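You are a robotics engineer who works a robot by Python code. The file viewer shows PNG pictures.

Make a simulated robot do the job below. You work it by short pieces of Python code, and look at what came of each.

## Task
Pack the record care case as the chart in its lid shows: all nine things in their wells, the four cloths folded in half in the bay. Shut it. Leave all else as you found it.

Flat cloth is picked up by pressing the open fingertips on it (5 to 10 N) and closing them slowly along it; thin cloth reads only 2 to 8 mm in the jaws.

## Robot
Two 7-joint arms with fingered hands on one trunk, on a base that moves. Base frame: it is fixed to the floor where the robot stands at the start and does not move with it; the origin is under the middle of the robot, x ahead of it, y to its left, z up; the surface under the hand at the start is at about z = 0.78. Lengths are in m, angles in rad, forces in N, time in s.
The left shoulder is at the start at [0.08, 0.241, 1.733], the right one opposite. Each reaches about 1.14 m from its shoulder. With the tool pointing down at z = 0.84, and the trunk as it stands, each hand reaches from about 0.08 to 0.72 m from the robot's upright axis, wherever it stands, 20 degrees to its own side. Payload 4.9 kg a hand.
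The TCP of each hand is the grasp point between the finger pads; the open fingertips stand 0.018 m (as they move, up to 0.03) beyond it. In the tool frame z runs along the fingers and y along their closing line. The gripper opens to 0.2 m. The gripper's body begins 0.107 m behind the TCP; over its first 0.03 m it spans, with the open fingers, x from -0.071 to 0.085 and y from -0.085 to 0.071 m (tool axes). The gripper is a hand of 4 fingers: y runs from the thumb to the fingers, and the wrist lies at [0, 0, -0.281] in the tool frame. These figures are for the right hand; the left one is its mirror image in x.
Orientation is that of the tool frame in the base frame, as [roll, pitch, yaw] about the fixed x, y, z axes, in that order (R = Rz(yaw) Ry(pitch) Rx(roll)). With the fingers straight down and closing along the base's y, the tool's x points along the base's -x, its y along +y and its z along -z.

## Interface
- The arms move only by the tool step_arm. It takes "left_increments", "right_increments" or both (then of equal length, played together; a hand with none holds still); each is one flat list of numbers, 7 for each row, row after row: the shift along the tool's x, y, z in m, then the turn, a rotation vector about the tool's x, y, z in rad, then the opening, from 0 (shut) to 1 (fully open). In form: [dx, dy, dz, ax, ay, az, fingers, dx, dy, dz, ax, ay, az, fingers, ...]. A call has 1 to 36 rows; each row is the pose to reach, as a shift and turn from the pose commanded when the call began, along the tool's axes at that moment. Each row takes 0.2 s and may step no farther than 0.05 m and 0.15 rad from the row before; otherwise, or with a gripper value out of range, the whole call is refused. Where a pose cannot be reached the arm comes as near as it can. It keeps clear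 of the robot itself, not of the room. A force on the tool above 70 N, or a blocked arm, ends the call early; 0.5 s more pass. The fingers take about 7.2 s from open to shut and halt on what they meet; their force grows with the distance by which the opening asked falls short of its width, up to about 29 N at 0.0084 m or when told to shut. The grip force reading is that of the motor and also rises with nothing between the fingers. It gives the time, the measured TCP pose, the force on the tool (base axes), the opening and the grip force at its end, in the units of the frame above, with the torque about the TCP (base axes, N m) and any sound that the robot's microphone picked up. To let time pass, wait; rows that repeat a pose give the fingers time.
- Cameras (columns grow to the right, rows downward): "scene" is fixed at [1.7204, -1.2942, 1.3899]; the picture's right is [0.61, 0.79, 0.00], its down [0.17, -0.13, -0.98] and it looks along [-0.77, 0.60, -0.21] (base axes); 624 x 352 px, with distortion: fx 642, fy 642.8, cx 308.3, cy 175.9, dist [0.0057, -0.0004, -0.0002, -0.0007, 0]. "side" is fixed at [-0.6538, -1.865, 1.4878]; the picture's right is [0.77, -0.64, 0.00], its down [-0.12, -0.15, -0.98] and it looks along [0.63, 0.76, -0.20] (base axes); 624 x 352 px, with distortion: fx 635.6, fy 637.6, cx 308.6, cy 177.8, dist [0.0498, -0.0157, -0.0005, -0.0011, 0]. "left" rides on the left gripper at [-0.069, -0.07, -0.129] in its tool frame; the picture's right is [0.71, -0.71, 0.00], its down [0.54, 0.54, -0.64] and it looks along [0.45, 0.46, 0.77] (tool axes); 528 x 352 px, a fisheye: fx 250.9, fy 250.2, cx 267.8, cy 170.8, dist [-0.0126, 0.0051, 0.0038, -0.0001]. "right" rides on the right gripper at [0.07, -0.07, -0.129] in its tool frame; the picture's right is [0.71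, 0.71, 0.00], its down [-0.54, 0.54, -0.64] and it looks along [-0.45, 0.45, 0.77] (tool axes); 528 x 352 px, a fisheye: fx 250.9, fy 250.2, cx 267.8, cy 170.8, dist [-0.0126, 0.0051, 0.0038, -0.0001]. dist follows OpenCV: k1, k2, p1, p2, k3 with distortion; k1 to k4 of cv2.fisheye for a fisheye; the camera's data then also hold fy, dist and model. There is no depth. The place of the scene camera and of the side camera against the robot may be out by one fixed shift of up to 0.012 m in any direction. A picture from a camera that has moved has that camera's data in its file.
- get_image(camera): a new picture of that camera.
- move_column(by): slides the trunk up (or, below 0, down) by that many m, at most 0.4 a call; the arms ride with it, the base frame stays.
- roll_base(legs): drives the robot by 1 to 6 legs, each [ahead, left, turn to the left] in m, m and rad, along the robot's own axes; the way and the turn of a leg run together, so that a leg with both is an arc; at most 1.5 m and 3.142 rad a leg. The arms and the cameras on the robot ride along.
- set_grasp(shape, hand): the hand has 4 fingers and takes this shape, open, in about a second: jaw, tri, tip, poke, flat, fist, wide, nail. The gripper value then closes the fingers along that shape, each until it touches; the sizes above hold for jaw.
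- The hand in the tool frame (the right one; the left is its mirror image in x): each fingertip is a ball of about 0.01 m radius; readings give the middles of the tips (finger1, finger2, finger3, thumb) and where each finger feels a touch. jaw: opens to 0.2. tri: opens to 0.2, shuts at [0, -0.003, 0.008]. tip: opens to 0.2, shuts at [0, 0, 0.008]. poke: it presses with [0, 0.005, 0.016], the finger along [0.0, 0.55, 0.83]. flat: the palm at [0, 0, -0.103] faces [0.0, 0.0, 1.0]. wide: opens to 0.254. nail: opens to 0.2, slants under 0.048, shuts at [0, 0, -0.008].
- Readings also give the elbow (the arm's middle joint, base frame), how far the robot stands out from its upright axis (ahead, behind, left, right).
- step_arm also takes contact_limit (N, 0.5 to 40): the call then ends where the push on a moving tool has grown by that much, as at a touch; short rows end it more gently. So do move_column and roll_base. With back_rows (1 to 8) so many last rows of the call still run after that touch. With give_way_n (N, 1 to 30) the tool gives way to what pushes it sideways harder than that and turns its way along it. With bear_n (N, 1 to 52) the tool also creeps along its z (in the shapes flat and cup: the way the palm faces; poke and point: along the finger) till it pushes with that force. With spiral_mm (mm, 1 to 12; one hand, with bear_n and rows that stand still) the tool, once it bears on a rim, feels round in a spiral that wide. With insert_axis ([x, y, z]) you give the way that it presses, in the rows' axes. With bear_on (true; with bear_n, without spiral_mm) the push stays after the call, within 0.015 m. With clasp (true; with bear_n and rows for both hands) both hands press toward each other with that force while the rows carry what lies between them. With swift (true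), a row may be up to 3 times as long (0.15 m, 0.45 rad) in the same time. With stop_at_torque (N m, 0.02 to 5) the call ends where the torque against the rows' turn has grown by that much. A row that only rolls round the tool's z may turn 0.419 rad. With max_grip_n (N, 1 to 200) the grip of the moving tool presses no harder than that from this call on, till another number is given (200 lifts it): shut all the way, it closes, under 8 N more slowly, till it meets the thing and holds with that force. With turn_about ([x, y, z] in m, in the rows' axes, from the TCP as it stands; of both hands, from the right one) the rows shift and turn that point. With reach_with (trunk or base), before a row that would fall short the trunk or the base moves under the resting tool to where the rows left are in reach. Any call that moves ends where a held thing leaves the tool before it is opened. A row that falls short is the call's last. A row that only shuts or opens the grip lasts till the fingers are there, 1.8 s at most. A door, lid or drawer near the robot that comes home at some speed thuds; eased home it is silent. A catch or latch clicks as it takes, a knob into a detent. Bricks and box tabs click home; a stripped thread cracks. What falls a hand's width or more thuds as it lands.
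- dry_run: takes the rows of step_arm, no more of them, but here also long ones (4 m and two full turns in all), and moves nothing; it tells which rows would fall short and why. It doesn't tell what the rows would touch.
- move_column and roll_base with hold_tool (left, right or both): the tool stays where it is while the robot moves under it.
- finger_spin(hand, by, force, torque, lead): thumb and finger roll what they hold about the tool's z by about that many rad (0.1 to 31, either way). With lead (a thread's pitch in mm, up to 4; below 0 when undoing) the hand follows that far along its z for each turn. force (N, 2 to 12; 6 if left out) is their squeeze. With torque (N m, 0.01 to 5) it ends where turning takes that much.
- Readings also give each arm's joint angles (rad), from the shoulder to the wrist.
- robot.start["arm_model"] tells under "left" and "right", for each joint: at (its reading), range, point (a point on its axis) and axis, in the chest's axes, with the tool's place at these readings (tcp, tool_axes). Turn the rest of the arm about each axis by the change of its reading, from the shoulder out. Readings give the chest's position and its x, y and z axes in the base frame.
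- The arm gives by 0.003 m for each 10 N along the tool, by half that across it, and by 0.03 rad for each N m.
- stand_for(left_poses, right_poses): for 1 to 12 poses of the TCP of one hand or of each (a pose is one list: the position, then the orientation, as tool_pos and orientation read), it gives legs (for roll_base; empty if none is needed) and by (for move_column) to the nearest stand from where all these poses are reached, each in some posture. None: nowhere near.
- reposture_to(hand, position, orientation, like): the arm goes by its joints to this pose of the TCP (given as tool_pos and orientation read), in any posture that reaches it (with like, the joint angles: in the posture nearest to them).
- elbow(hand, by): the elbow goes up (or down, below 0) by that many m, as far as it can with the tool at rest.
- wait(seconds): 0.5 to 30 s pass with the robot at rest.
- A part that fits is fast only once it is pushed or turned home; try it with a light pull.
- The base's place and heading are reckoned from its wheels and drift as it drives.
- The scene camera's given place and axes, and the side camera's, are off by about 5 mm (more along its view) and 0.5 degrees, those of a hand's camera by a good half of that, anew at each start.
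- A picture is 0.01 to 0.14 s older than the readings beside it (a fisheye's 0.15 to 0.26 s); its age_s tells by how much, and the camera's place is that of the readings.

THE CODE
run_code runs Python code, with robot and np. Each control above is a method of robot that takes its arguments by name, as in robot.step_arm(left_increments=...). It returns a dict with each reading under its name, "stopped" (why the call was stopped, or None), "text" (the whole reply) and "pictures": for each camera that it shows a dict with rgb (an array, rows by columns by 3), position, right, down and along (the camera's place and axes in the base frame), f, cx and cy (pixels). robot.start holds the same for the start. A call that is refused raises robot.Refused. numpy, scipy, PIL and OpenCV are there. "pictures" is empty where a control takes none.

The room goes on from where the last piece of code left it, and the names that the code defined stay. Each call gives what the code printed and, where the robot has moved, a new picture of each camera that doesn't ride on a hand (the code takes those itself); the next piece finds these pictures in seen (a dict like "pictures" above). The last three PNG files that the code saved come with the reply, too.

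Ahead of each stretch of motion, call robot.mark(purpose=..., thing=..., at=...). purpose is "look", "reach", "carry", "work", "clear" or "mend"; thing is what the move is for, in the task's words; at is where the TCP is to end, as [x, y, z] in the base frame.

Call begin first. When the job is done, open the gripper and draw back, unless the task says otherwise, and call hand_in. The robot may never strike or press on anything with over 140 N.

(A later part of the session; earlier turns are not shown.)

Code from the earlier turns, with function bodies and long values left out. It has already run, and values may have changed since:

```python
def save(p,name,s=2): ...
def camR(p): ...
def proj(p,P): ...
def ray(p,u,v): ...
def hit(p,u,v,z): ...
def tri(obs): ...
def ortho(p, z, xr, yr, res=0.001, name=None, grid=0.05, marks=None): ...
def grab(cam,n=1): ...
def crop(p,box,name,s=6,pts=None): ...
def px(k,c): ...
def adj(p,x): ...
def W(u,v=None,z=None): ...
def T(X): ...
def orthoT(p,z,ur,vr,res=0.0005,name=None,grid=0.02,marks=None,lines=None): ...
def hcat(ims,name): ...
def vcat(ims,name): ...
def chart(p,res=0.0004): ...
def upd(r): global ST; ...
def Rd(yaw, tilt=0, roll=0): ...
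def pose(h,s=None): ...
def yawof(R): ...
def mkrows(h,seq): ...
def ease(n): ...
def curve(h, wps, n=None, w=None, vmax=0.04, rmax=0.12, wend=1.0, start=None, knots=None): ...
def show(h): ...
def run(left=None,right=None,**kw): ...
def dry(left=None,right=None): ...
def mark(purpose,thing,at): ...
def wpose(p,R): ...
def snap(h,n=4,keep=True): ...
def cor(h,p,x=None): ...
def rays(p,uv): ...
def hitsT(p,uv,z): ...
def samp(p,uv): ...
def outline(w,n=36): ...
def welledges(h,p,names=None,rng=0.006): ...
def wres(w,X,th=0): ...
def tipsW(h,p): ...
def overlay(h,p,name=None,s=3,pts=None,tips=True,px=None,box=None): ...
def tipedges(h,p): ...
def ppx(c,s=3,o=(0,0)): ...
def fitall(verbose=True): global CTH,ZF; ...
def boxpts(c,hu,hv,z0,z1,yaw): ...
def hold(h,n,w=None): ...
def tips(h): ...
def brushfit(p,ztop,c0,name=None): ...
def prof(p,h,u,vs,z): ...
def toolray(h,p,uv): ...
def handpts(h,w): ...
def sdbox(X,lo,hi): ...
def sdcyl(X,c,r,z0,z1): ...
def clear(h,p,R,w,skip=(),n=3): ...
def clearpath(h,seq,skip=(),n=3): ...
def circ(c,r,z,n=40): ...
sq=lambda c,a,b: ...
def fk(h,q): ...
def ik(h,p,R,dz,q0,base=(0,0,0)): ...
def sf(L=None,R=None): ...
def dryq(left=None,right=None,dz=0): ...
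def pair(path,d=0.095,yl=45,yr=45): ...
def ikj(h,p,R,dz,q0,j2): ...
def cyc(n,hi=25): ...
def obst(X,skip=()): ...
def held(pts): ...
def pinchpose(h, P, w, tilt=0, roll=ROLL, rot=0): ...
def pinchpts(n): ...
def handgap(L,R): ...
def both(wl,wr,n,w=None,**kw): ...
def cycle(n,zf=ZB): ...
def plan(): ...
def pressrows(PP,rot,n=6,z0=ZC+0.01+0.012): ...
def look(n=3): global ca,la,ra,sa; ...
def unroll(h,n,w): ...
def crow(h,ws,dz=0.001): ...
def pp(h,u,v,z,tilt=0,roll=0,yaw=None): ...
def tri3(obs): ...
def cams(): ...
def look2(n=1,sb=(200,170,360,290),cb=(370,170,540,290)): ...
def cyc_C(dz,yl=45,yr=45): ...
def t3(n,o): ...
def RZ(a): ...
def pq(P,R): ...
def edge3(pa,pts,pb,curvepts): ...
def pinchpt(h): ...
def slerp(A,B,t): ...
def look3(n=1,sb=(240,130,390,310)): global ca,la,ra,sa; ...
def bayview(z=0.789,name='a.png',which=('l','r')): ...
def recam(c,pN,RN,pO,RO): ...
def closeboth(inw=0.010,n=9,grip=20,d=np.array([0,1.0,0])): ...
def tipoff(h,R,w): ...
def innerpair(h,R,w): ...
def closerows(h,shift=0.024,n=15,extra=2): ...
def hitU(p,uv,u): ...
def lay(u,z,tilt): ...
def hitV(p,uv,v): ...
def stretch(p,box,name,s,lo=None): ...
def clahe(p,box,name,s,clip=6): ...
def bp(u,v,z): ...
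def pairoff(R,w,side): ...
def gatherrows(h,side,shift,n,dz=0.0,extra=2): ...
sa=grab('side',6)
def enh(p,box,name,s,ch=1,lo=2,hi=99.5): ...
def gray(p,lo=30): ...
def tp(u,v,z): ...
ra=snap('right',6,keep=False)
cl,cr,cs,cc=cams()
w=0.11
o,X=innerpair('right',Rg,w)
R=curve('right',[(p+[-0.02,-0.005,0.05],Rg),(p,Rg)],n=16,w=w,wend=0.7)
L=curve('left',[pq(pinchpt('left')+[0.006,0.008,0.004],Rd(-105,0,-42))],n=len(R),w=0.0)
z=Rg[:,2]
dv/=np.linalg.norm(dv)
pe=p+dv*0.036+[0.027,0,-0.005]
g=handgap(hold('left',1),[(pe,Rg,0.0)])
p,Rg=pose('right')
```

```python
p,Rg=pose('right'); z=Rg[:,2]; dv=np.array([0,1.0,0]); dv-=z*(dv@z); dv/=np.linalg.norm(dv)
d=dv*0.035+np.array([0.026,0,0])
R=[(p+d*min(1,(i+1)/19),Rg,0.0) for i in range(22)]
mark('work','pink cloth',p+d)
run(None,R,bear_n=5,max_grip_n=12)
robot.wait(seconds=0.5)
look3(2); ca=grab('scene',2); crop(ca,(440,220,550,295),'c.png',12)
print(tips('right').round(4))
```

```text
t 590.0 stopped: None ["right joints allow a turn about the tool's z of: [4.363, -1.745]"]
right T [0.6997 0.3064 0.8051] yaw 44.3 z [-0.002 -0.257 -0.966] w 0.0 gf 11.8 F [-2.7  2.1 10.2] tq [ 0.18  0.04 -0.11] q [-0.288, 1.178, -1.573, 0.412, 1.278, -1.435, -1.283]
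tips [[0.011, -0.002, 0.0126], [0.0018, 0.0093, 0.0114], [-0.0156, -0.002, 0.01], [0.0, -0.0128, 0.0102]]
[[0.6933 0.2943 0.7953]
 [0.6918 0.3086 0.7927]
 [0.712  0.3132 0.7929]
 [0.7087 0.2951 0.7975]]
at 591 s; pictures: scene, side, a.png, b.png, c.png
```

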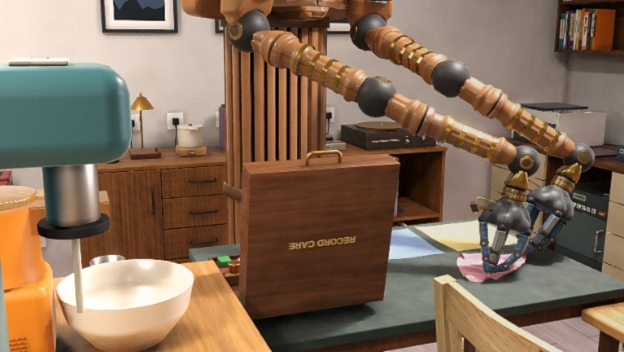

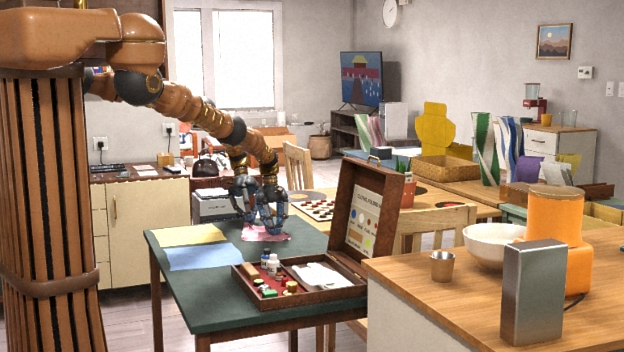

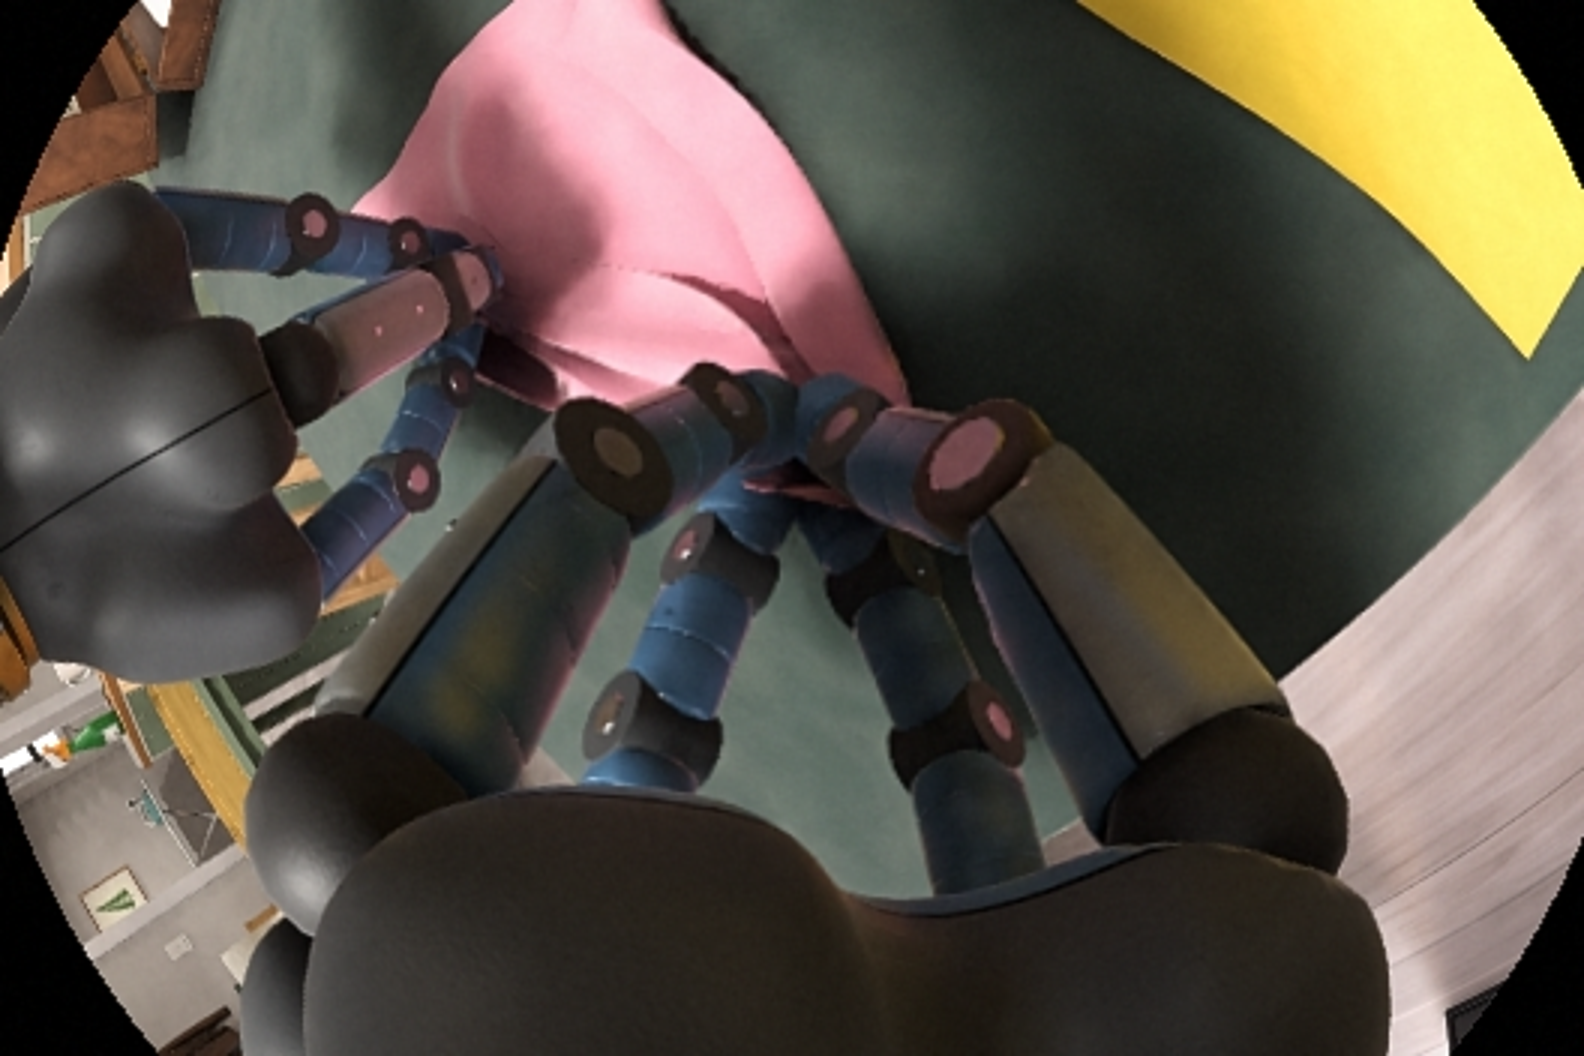

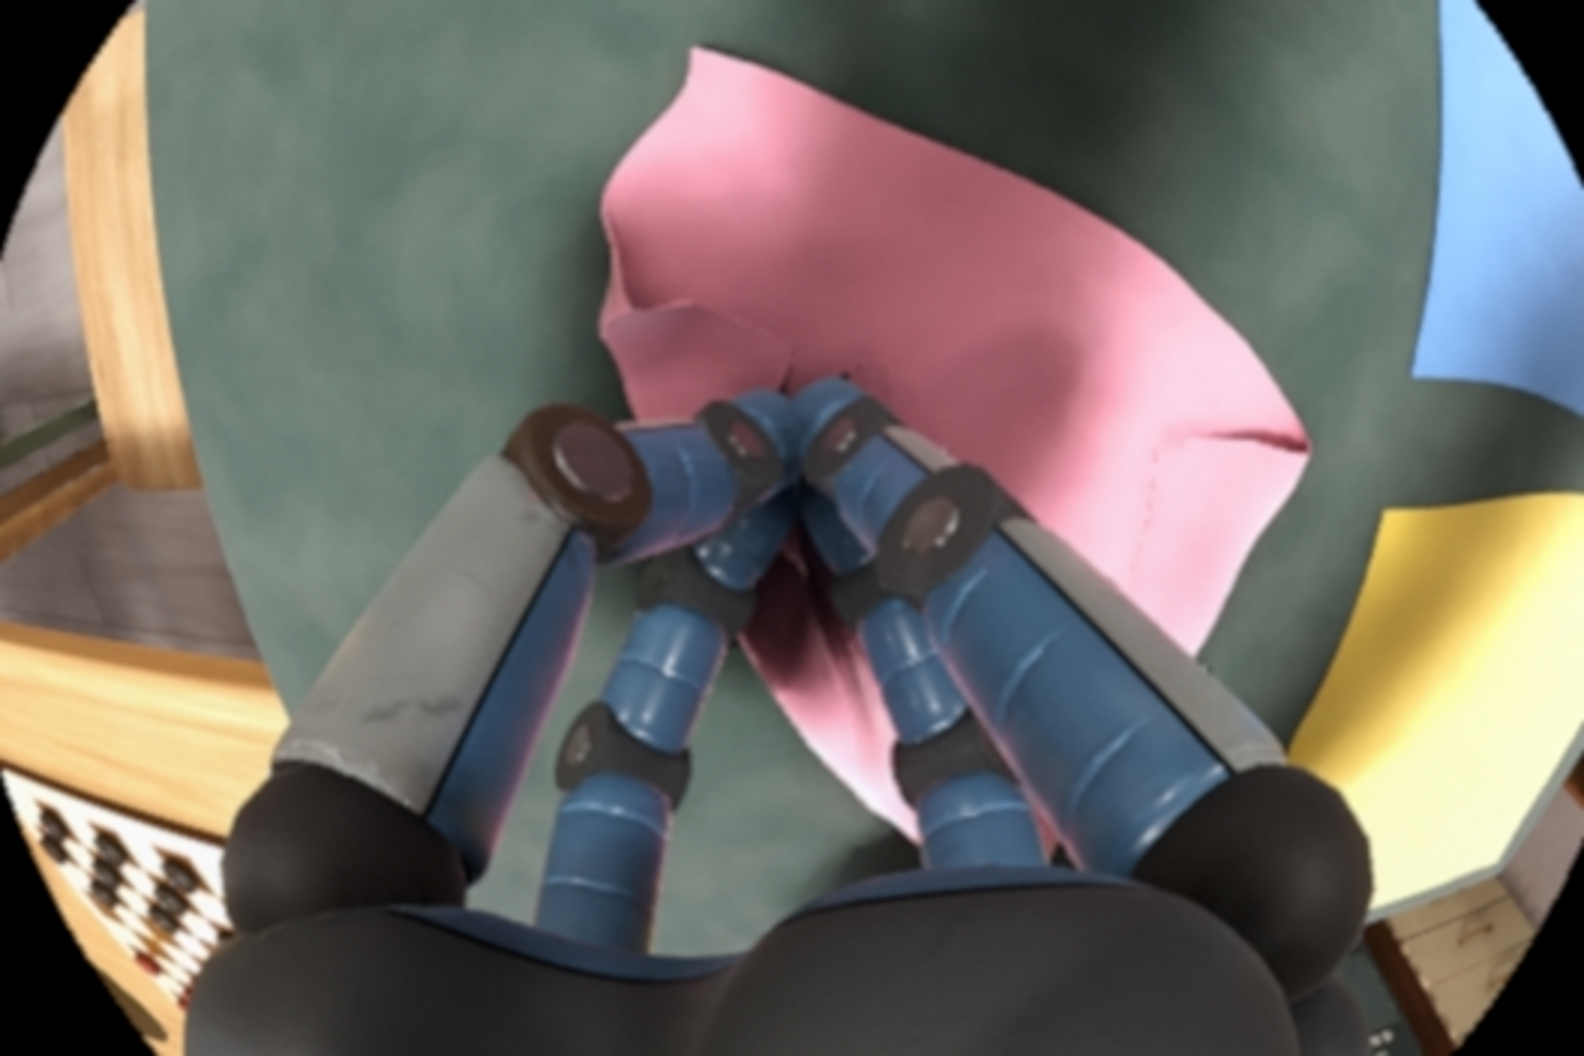

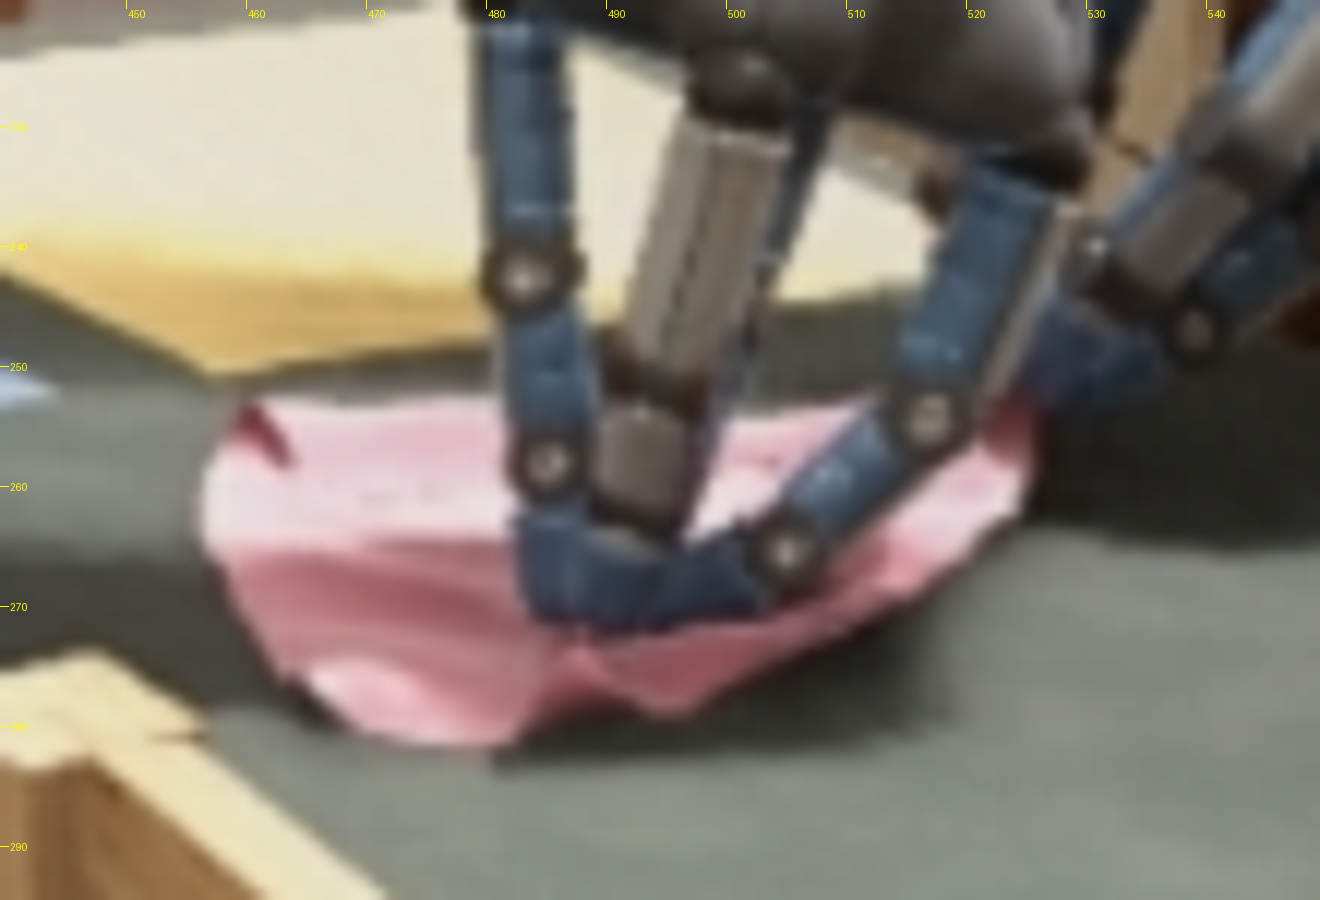

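```python
P=pinchpt('right')
R=curve('right',[pq(P+[0,0,0.015],Rd(45,0,-14)),pq(P+[-0.015,0.0,0.06],Rd(45,0,-4))],n=9,w=0.0)
mark('carry','pink cloth',R[-1][0])
run(None,R)
robot.wait(seconds=0.5)
look3(2); ca=grab('scene',2); crop(ca,(440,220,550,295),'c.png',12)
print(tips('right').round(4))
```

```text
t 593.1 stopped: None ["right joints allow a turn about the tool's z of: [4.189, -1.92]"]
right T [0.6835 0.3006 0.8627] yaw 44.8 z [ 0.008 -0.07  -0.997] w 0.0 gf 6.0 F [-0.3  0.2 -0.1] tq [-0.01 -0.01 -0.11] q [0.073, 1.199, -1.592, 1.065, 1.222, -1.44, -1.009]
tips [[0.0102, -0.0005, 0.0131], [0.0025, 0.0115, 0.0111], [-0.0121, -0.0015, 0.0091], [0.0, -0.0105, 0.0093]]
[[0.6767 0.2922 0.8501]
 [0.6737 0.3062 0.8511]
 [0.6932 0.3074 0.8532]
 [0.6909 0.2925 0.854 ]]
at 594 s; pictures: scene, side, a.png, b.png, c.png
```

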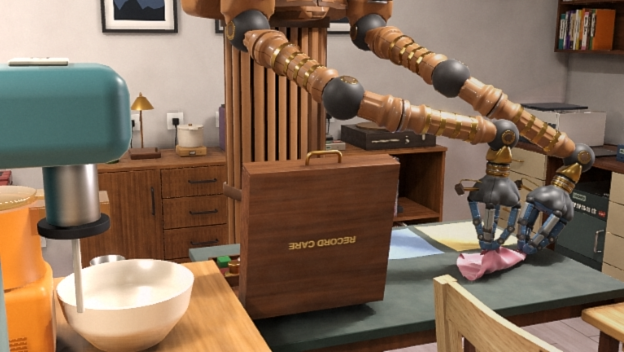

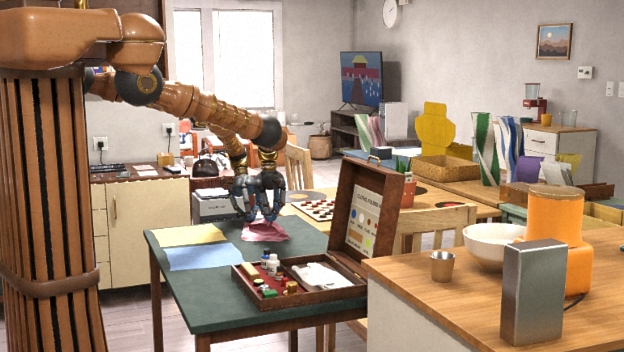

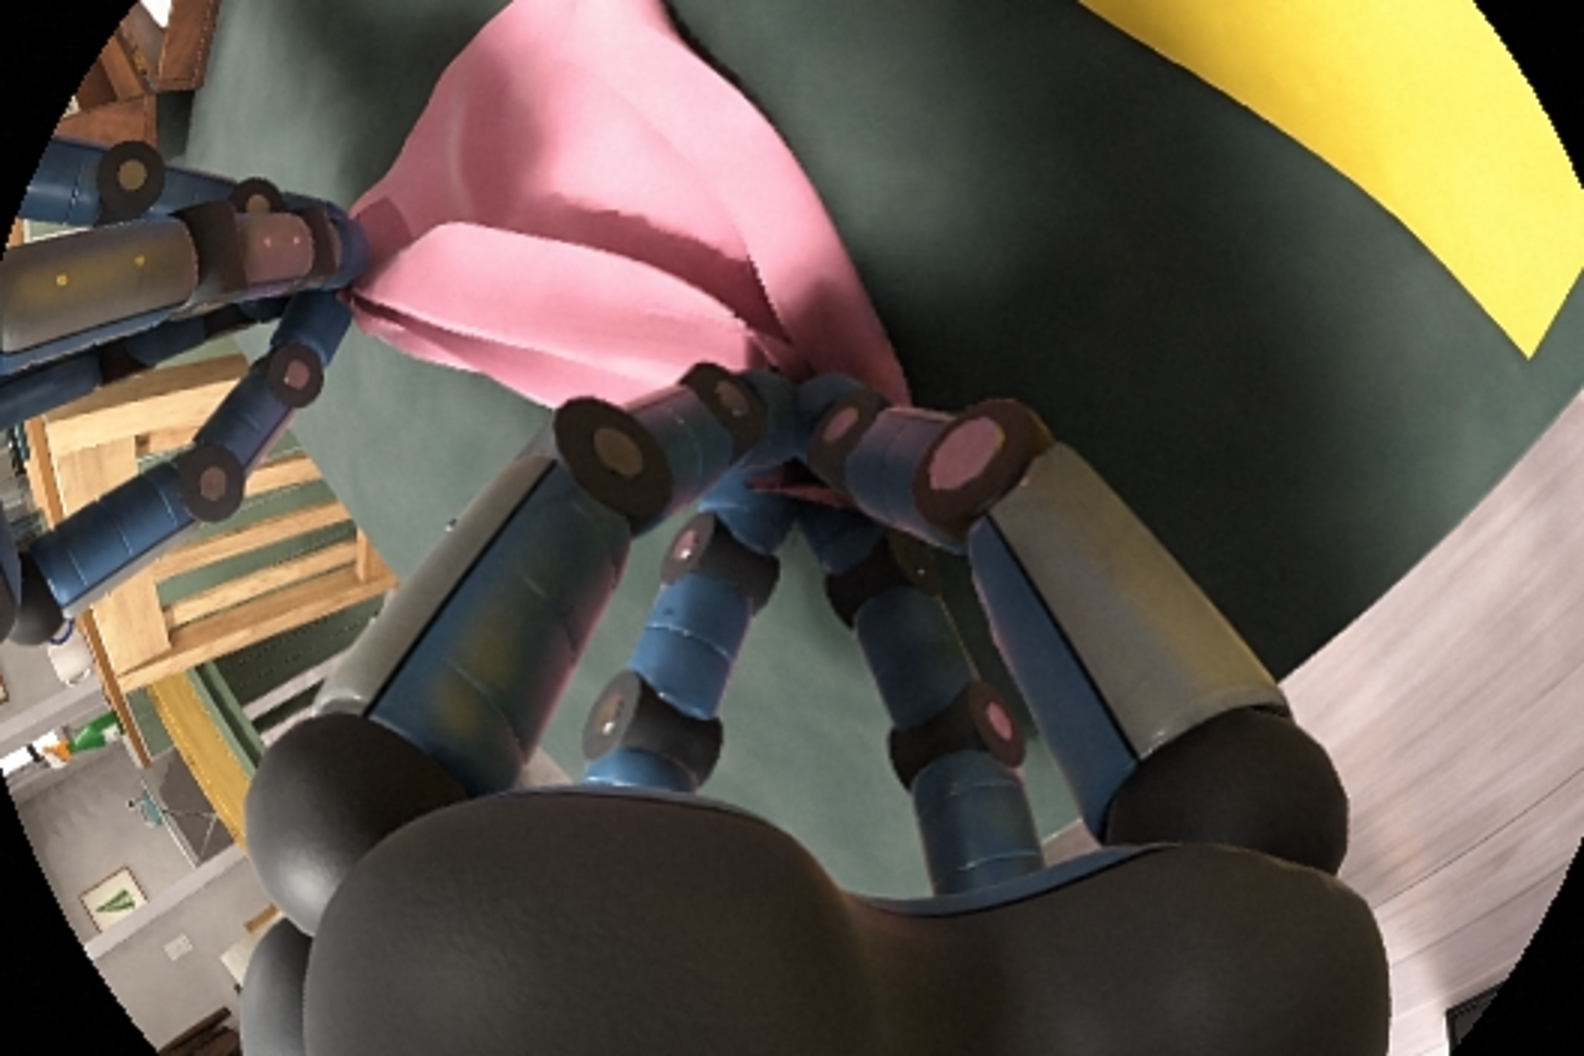

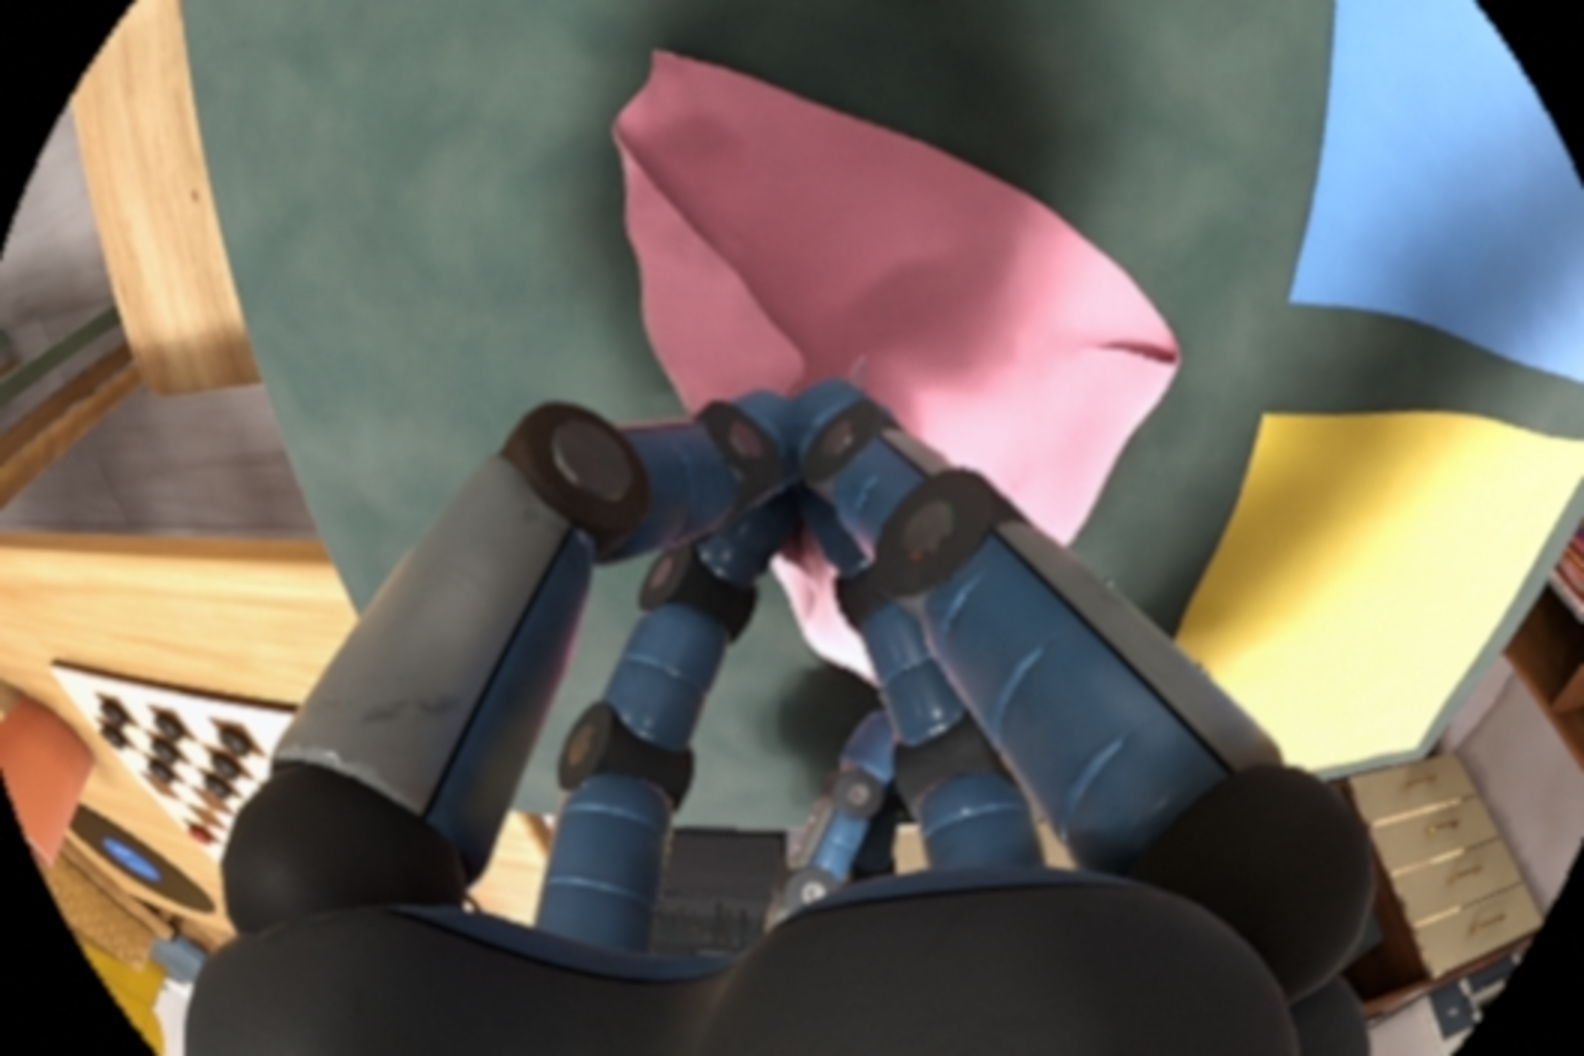

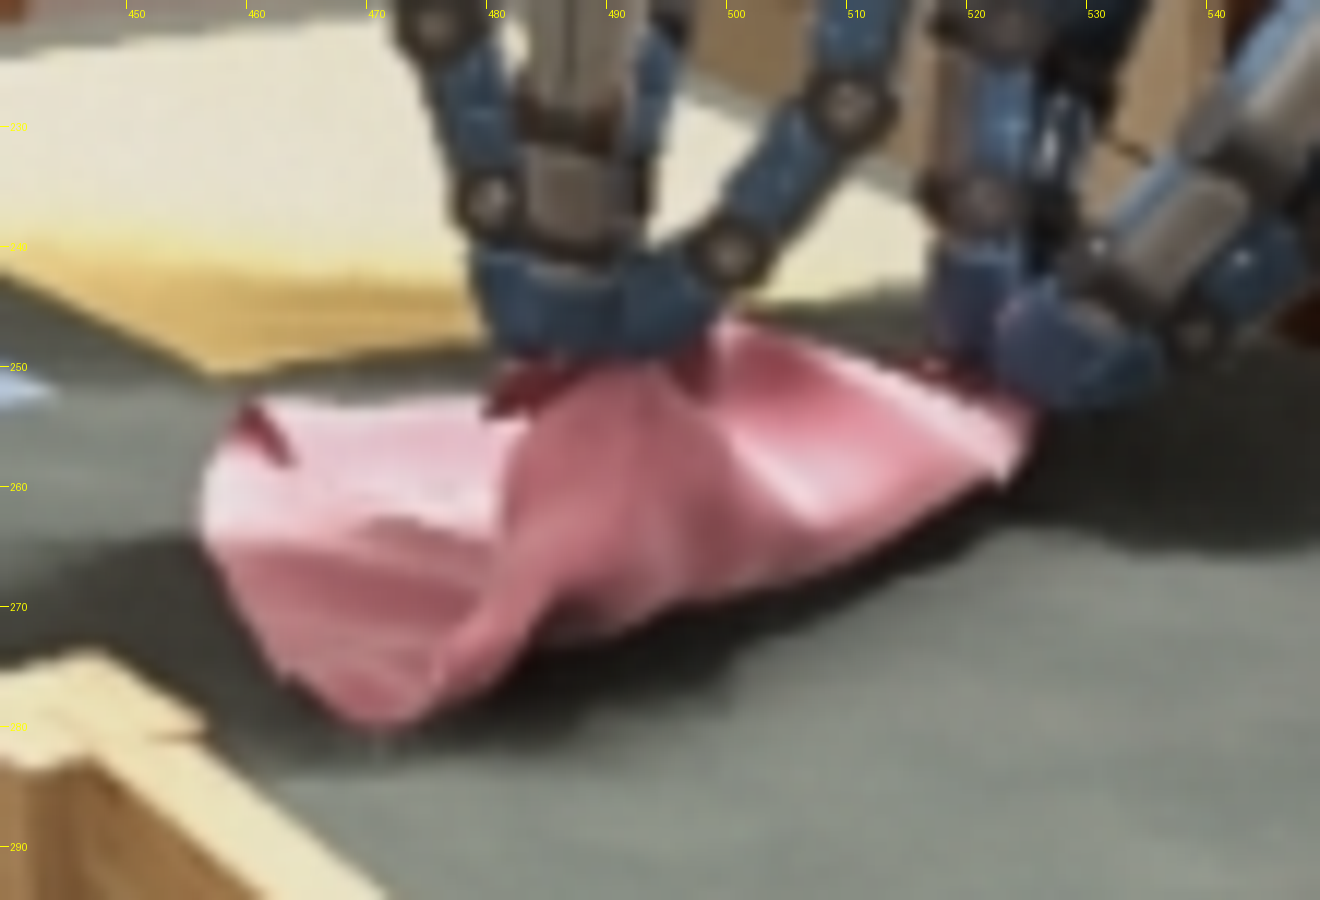

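```python
Pl,Pr=pinchpt('left'),pinchpt('right'); print(Pl,Pr)
for yl in (-195,-185,-175):
    wl=[pq((0.655,0.445,0.92),Rd(-105+(yl+105)*0.4,0,-30)),pq((0.665,0.44,1.075),Rd(yl,0,-24))]
    wr=[pq((0.672,0.295,0.925),Rd(45,0,3)),pq((0.667,0.283,1.06),Rd(45,0,12))]
    L,R=both(wl,wr,24,w=0.0)
    t=dry(L,R)['text']
    if 'every row is in reach' in t: break
print(yl,len(L),handgap(L,R),[round(float(np.linalg.norm((a[0]+a[1][:,2]*.008)-(b[0]+b[1][:,2]*.008))),3) for a,b in zip(L,R)])
```

```text
[0.64063749 0.45499477 0.81808362] [0.68352014 0.30004966 0.85472009]
every row is in reach
left fingertips at the last pose, as now bent (base frame): [[0.759, 0.217, 1.072], [0.762, 0.203, 1.075], [0.776, 0.203, 1.076], [0.772, 0.218, 1.07]]
right fingertips at the last pose, as now bent (base frame): [[0.714, 0.06, 1.054], [0.715, 0.072, 1.059], [0.733, 0.067, 1.062], [0.726, 0.055, 1.059]]
-195 24 (0.0652, 0) [0.164, 0.163, 0.162, 0.16, 0.159, 0.157, 0.156, 0.154, 0.153, 0.153, 0.152, 0.152, 0.152, 0.152, 0.153, 0.153, 0.153, 0.154, 0.155, 0.155, 0.156, 0.157, 0.157, 0.158]
at 594 s; pictures: scene, side
```

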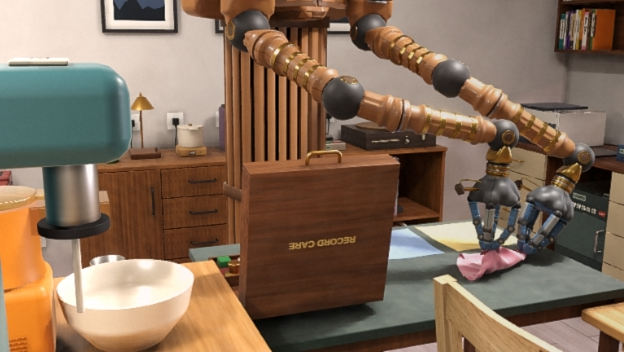

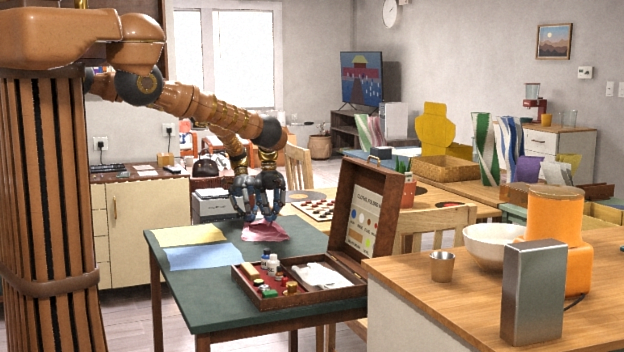

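```python
mark('carry','pink cloth',R[-1][0])
run(L,R)
robot.wait(seconds=1.0)
look3(2); ca=grab('scene',2)
hcat([crop(sa,(220,140,310,245),None,8),crop(ca,(450,140,560,275),None,7)],'c.png')
```

```text
t 600.0 stopped: None ["left joints allow a turn about the tool's z of: [0.0, -5.934]", "right joints allow a turn about the tool's z of: [4.189, -2.094]"]
left T [0.6646 0.4422 1.0828] yaw 166.3 z [-0.003 -0.41  -0.912] w 0.0 gf 12.3 F [-1.  -0.6  0.5] tq [ 0.33 -0.15  0.01] q [-0.511, 1.632, 1.791, 1.346, -1.501, -1.751, -2.965]
right T [0.6673 0.281  1.0681] yaw 44.5 z [-0.002  0.203 -0.979] w 0.0 gf 7.5 F [-0.3 -0.3 -0.6] tq [ 0.15 -0.05 -0.12] q [0.36, 1.316, -1.417, 1.573, 1.326, -1.513, -0.871]
at 601 s; pictures: scene, side, a.png, b.png, c.png
```

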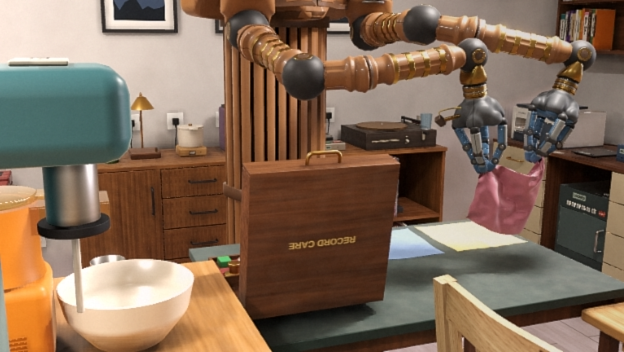

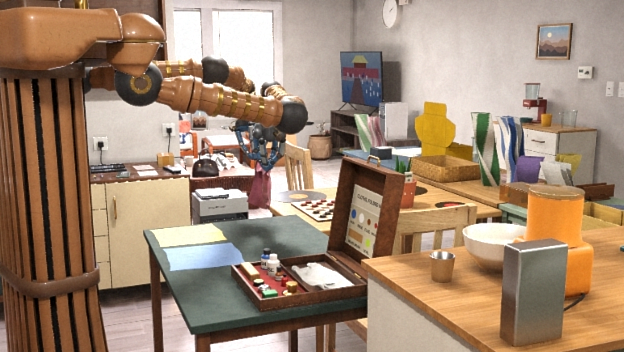

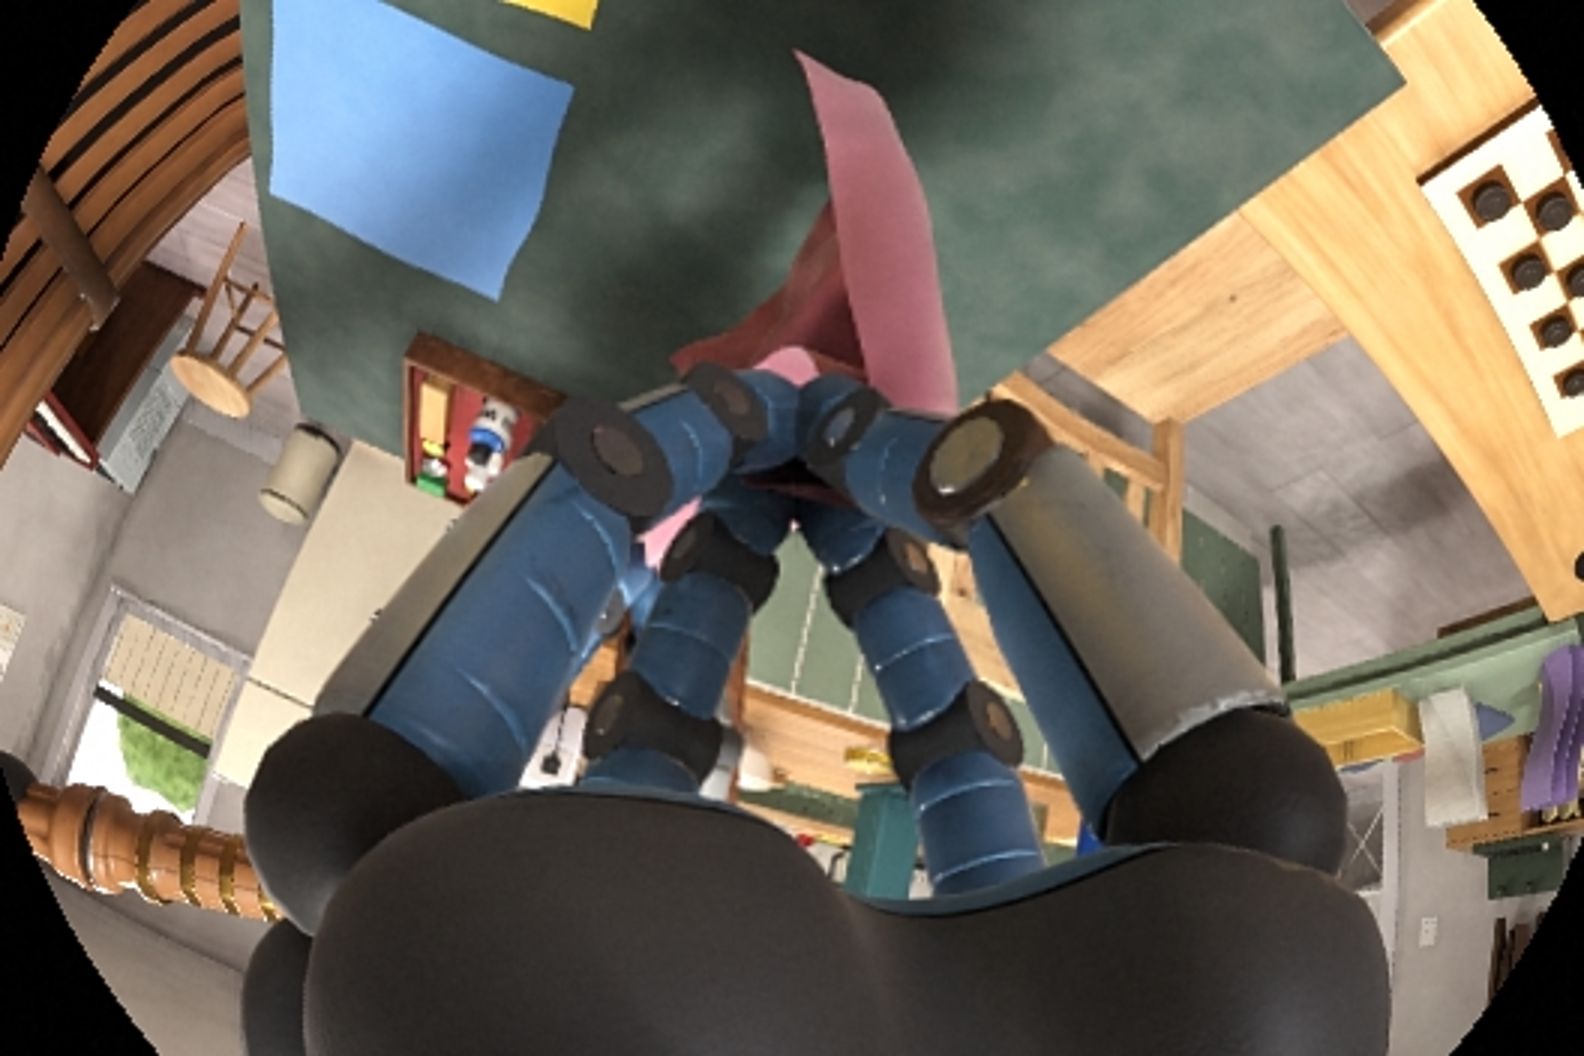

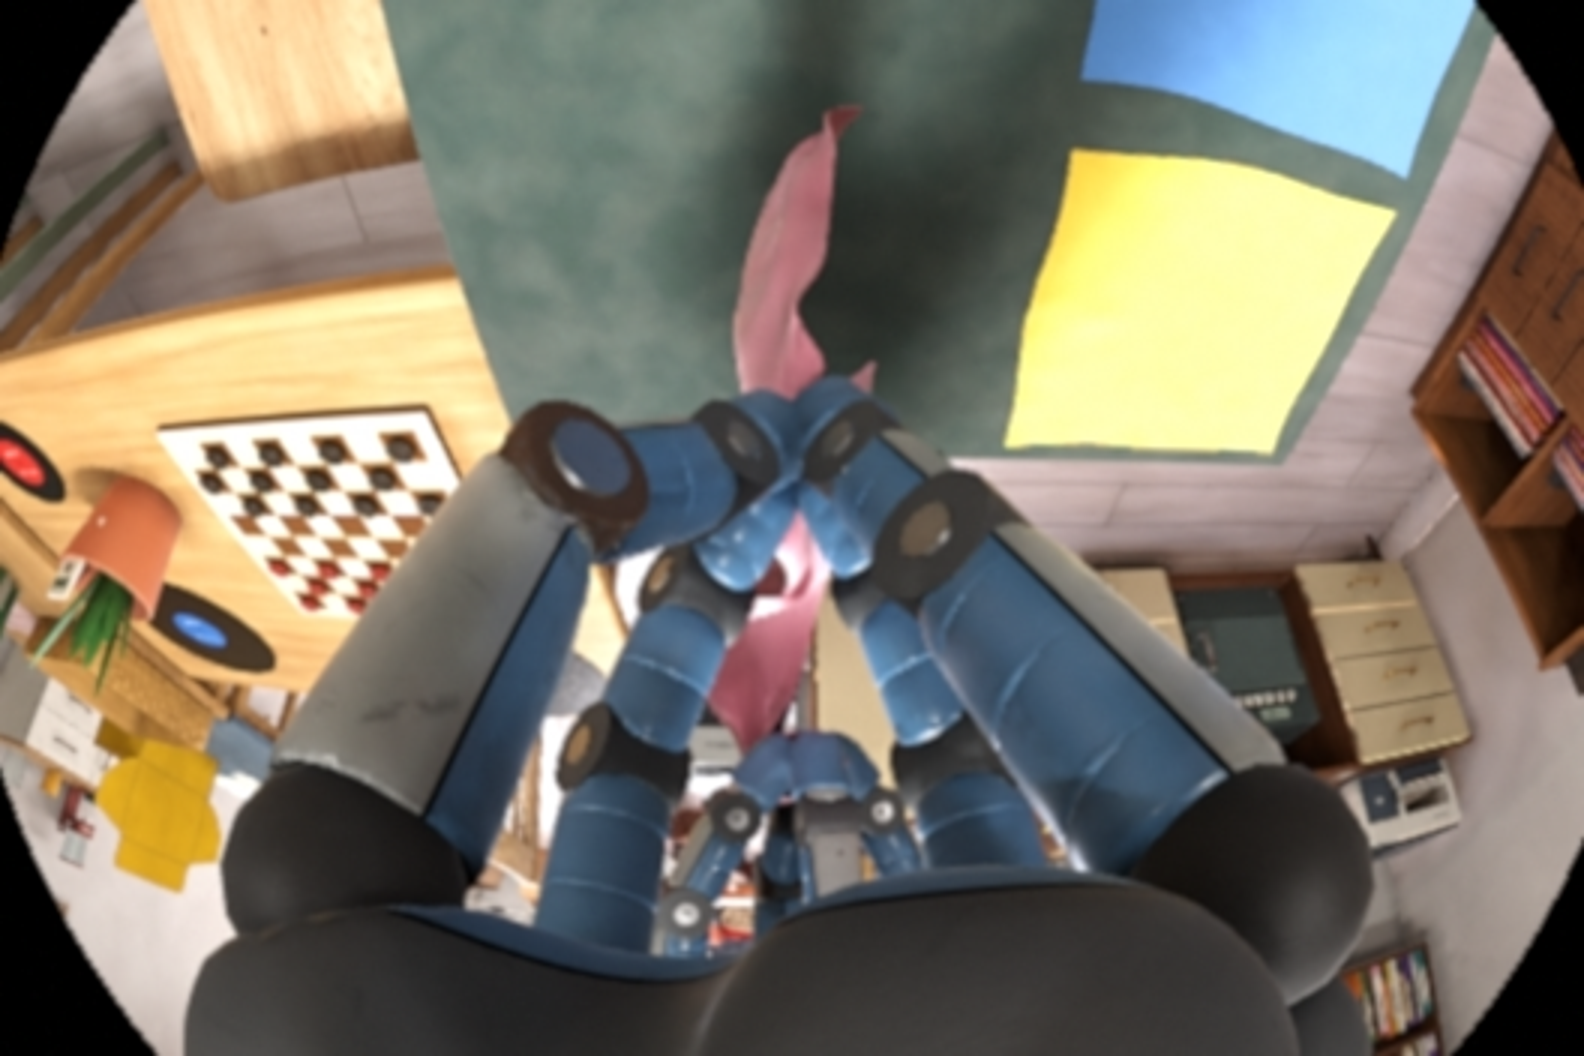

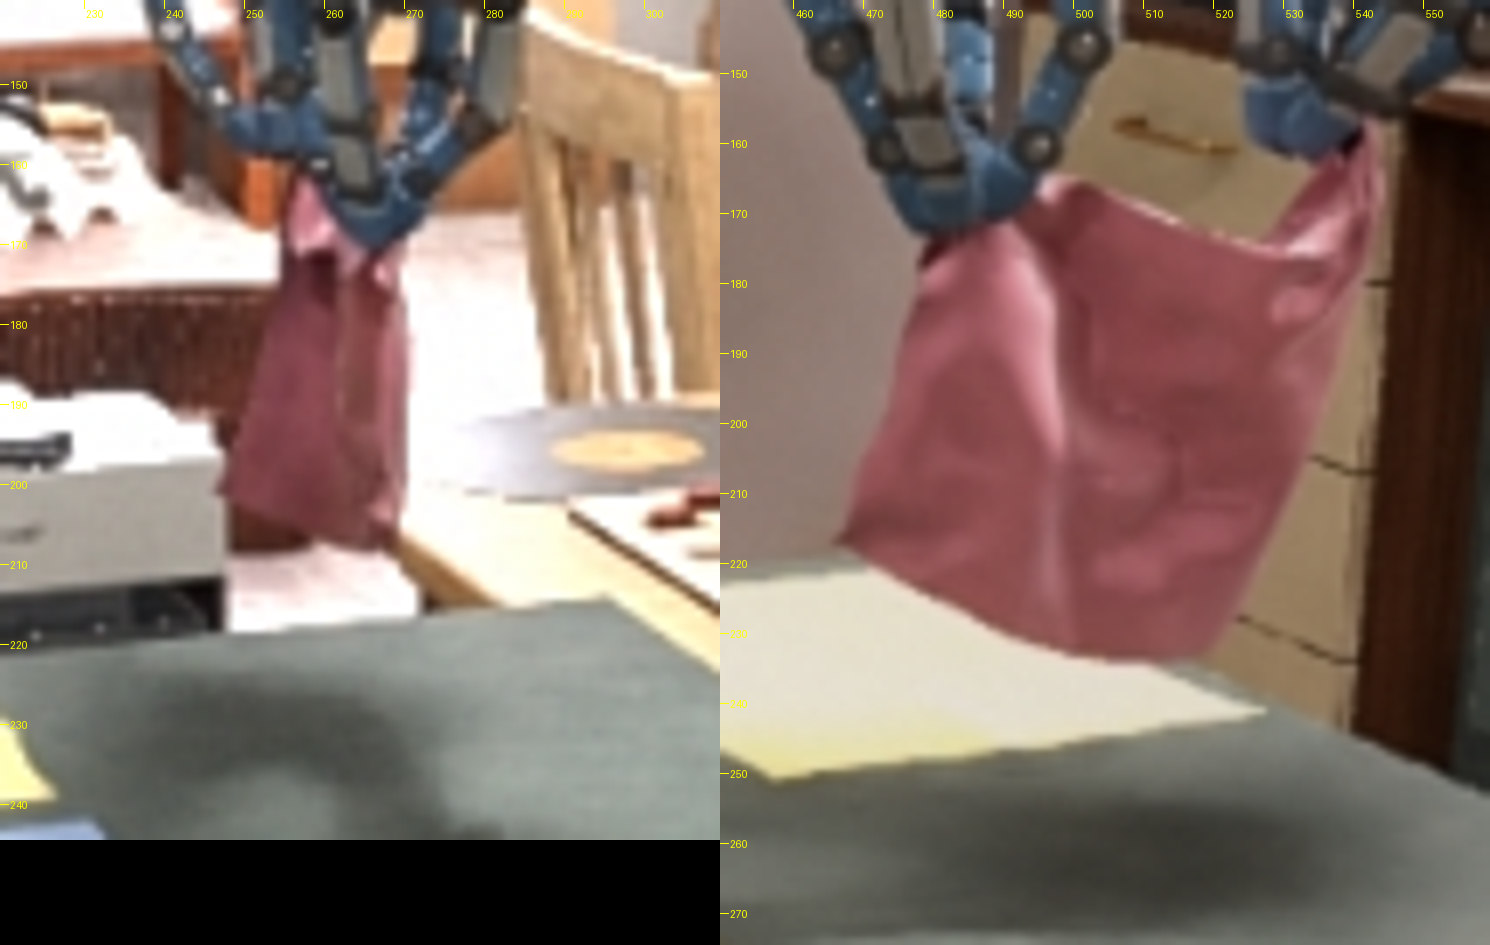

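```python
cl,cr,cs,cc=cams()
print('B',tri3([(cl,(795/3,49/3)),(cs,(247,201))]),tri3([(cl,(795/3,49/3)),(cr,(873/3,362/3))]))
print('Bfold',tri3([(cl,(880/3,92/3)),(cc,(519,233))]))
print('A',tri3([(cr,(861/3,106/3)),(cc,(466,217))]))
for yl in (-195,-188,-180):
    wl=[pq((0.785,0.465,1.035),Rd(yl,16,-20))]
    wr=[pq((0.787,0.288,1.02),Rd(45,16,12))]
    L,R=both(wl,wr,14,w=0.0)
    t=dry(L,R)['text']
    if 'every row is in reach' in t: break
print(yl,len(L),handgap(L,R))
```

```text
B (array([0.623 , 0.4273, 0.8944]), [0.0005, 0.0005]) (array([0.6263, 0.4138, 0.8693]), [0.002, 0.002])
Bfold (array([0.6721, 0.4215, 0.8656]), [0.0095, 0.0095])
A (array([0.6478, 0.2571, 0.919 ]), [0.0048, 0.0048])
every row is in reach
left fingertips at the last pose, as now bent (base frame): [[0.883, 0.204, 1.03], [0.885, 0.19, 1.034], [0.898, 0.19, 1.038], [0.897, 0.206, 1.03]]
right fingertips at the last pose, as now bent (base frame): [[0.831, 0.027, 1.012], [0.832, 0.04, 1.016], [0.849, 0.036, 1.023], [0.842, 0.022, 1.02]]
-195 14 (0.0754, 0)
at 601 s; pictures: scene, side
```

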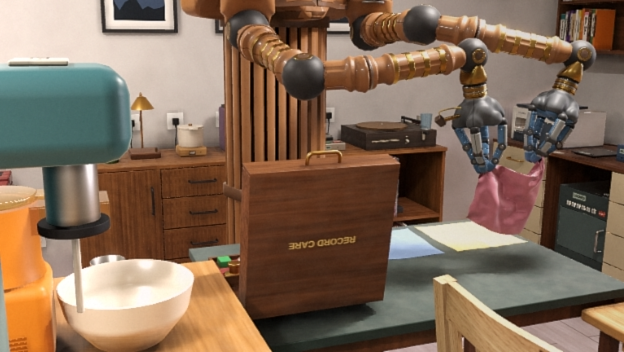

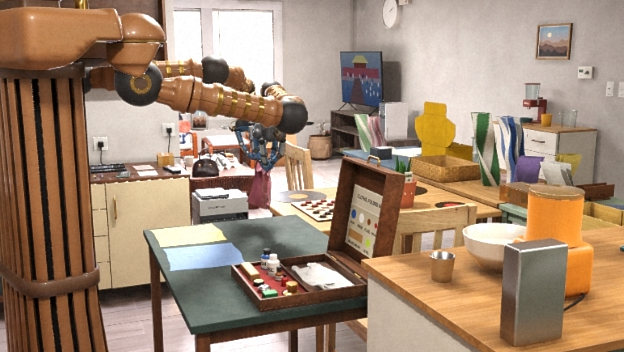

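```python
wl=[pq((0.765,0.49,1.04),Rd(-195,14,-20)),pq((0.785,0.515,0.995),Rd(-195,16,-20)),pq((0.775,0.47,0.962),Rd(-195,15,-20)),pq((0.745,0.435,0.93),Rd(-195,13,-20))]
wr=[pq((0.767,0.318,1.015),Rd(45,14,12)),pq((0.787,0.342,0.962),Rd(45,16,12)),pq((0.777,0.297,0.928),Rd(45,15,12)),pq((0.747,0.262,0.895),Rd(45,13,12))]
L,R=both(wl,wr,26,w=0.0)
r=dry(L,R); print(len(L),handgap(L,R),[round(float(np.linalg.norm((a[0]+a[1][:,2]*.008)-(b[0]+b[1][:,2]*.008))),3) for a,b in zip(L,R)])
if 'every row is in reach' in r['text']:
    mark('carry','pink cloth',R[-1][0])
    run(L,R)
    robot.wait(seconds=0.5)
    look3(2); ca=grab('scene',2)
    hcat([crop(sa,(240,170,320,255),None,9),crop(ca,(480,190,590,295),None,8)],'c.png')
```

```text
every row is in reach
left fingertips at the last pose, as now bent (base frame): [[0.836, 0.188, 0.925], [0.838, 0.175, 0.929], [0.852, 0.175, 0.933], [0.85, 0.19, 0.925]]
right fingertips at the last pose, as now bent (base frame): [[0.784, 0.015, 0.887], [0.786, 0.029, 0.892], [0.803, 0.024, 0.898], [0.796, 0.01, 0.895]]
26 (0.0755, 0) [0.158, 0.159, 0.16, 0.161, 0.163, 0.164, 0.166, 0.167, 0.169, 0.171, 0.172, 0.173, 0.175, 0.176, 0.176, 0.176, 0.176, 0.176, 0.176, 0.176, 0.176, 0.176, 0.176, 0.176, 0.176, 0.177]
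t 607.1 stopped: None ["left joints allow a turn about the tool's z of: [0.0, -5.934]", "right joints allow a turn about the tool's z of: [4.538, -2.094]"]
left T [0.7434 0.4379 0.9364] yaw 164.6 z [ 0.212 -0.336 -0.918] w 0.0 gf 12.2 F [-0.1 -0.3  0.6] tq [0.34 0.16 0.19] q [-0.483, 1.463, 1.911, 1.194, -1.225, -1.417, -3.016]
right T [0.7444 0.2608 0.9019] yaw 46.3 z [ 0.221  0.212 -0.952] w 0.0 gf 5.4 F [-0.1  0.7  1.1] tq [-0.14  0.22 -0.13] q [0.394, 1.168, -1.613, 1.44, 0.977, -1.23, -0.949]
at 608 s; pictures: scene, side, a.png, b.png, c.png
```

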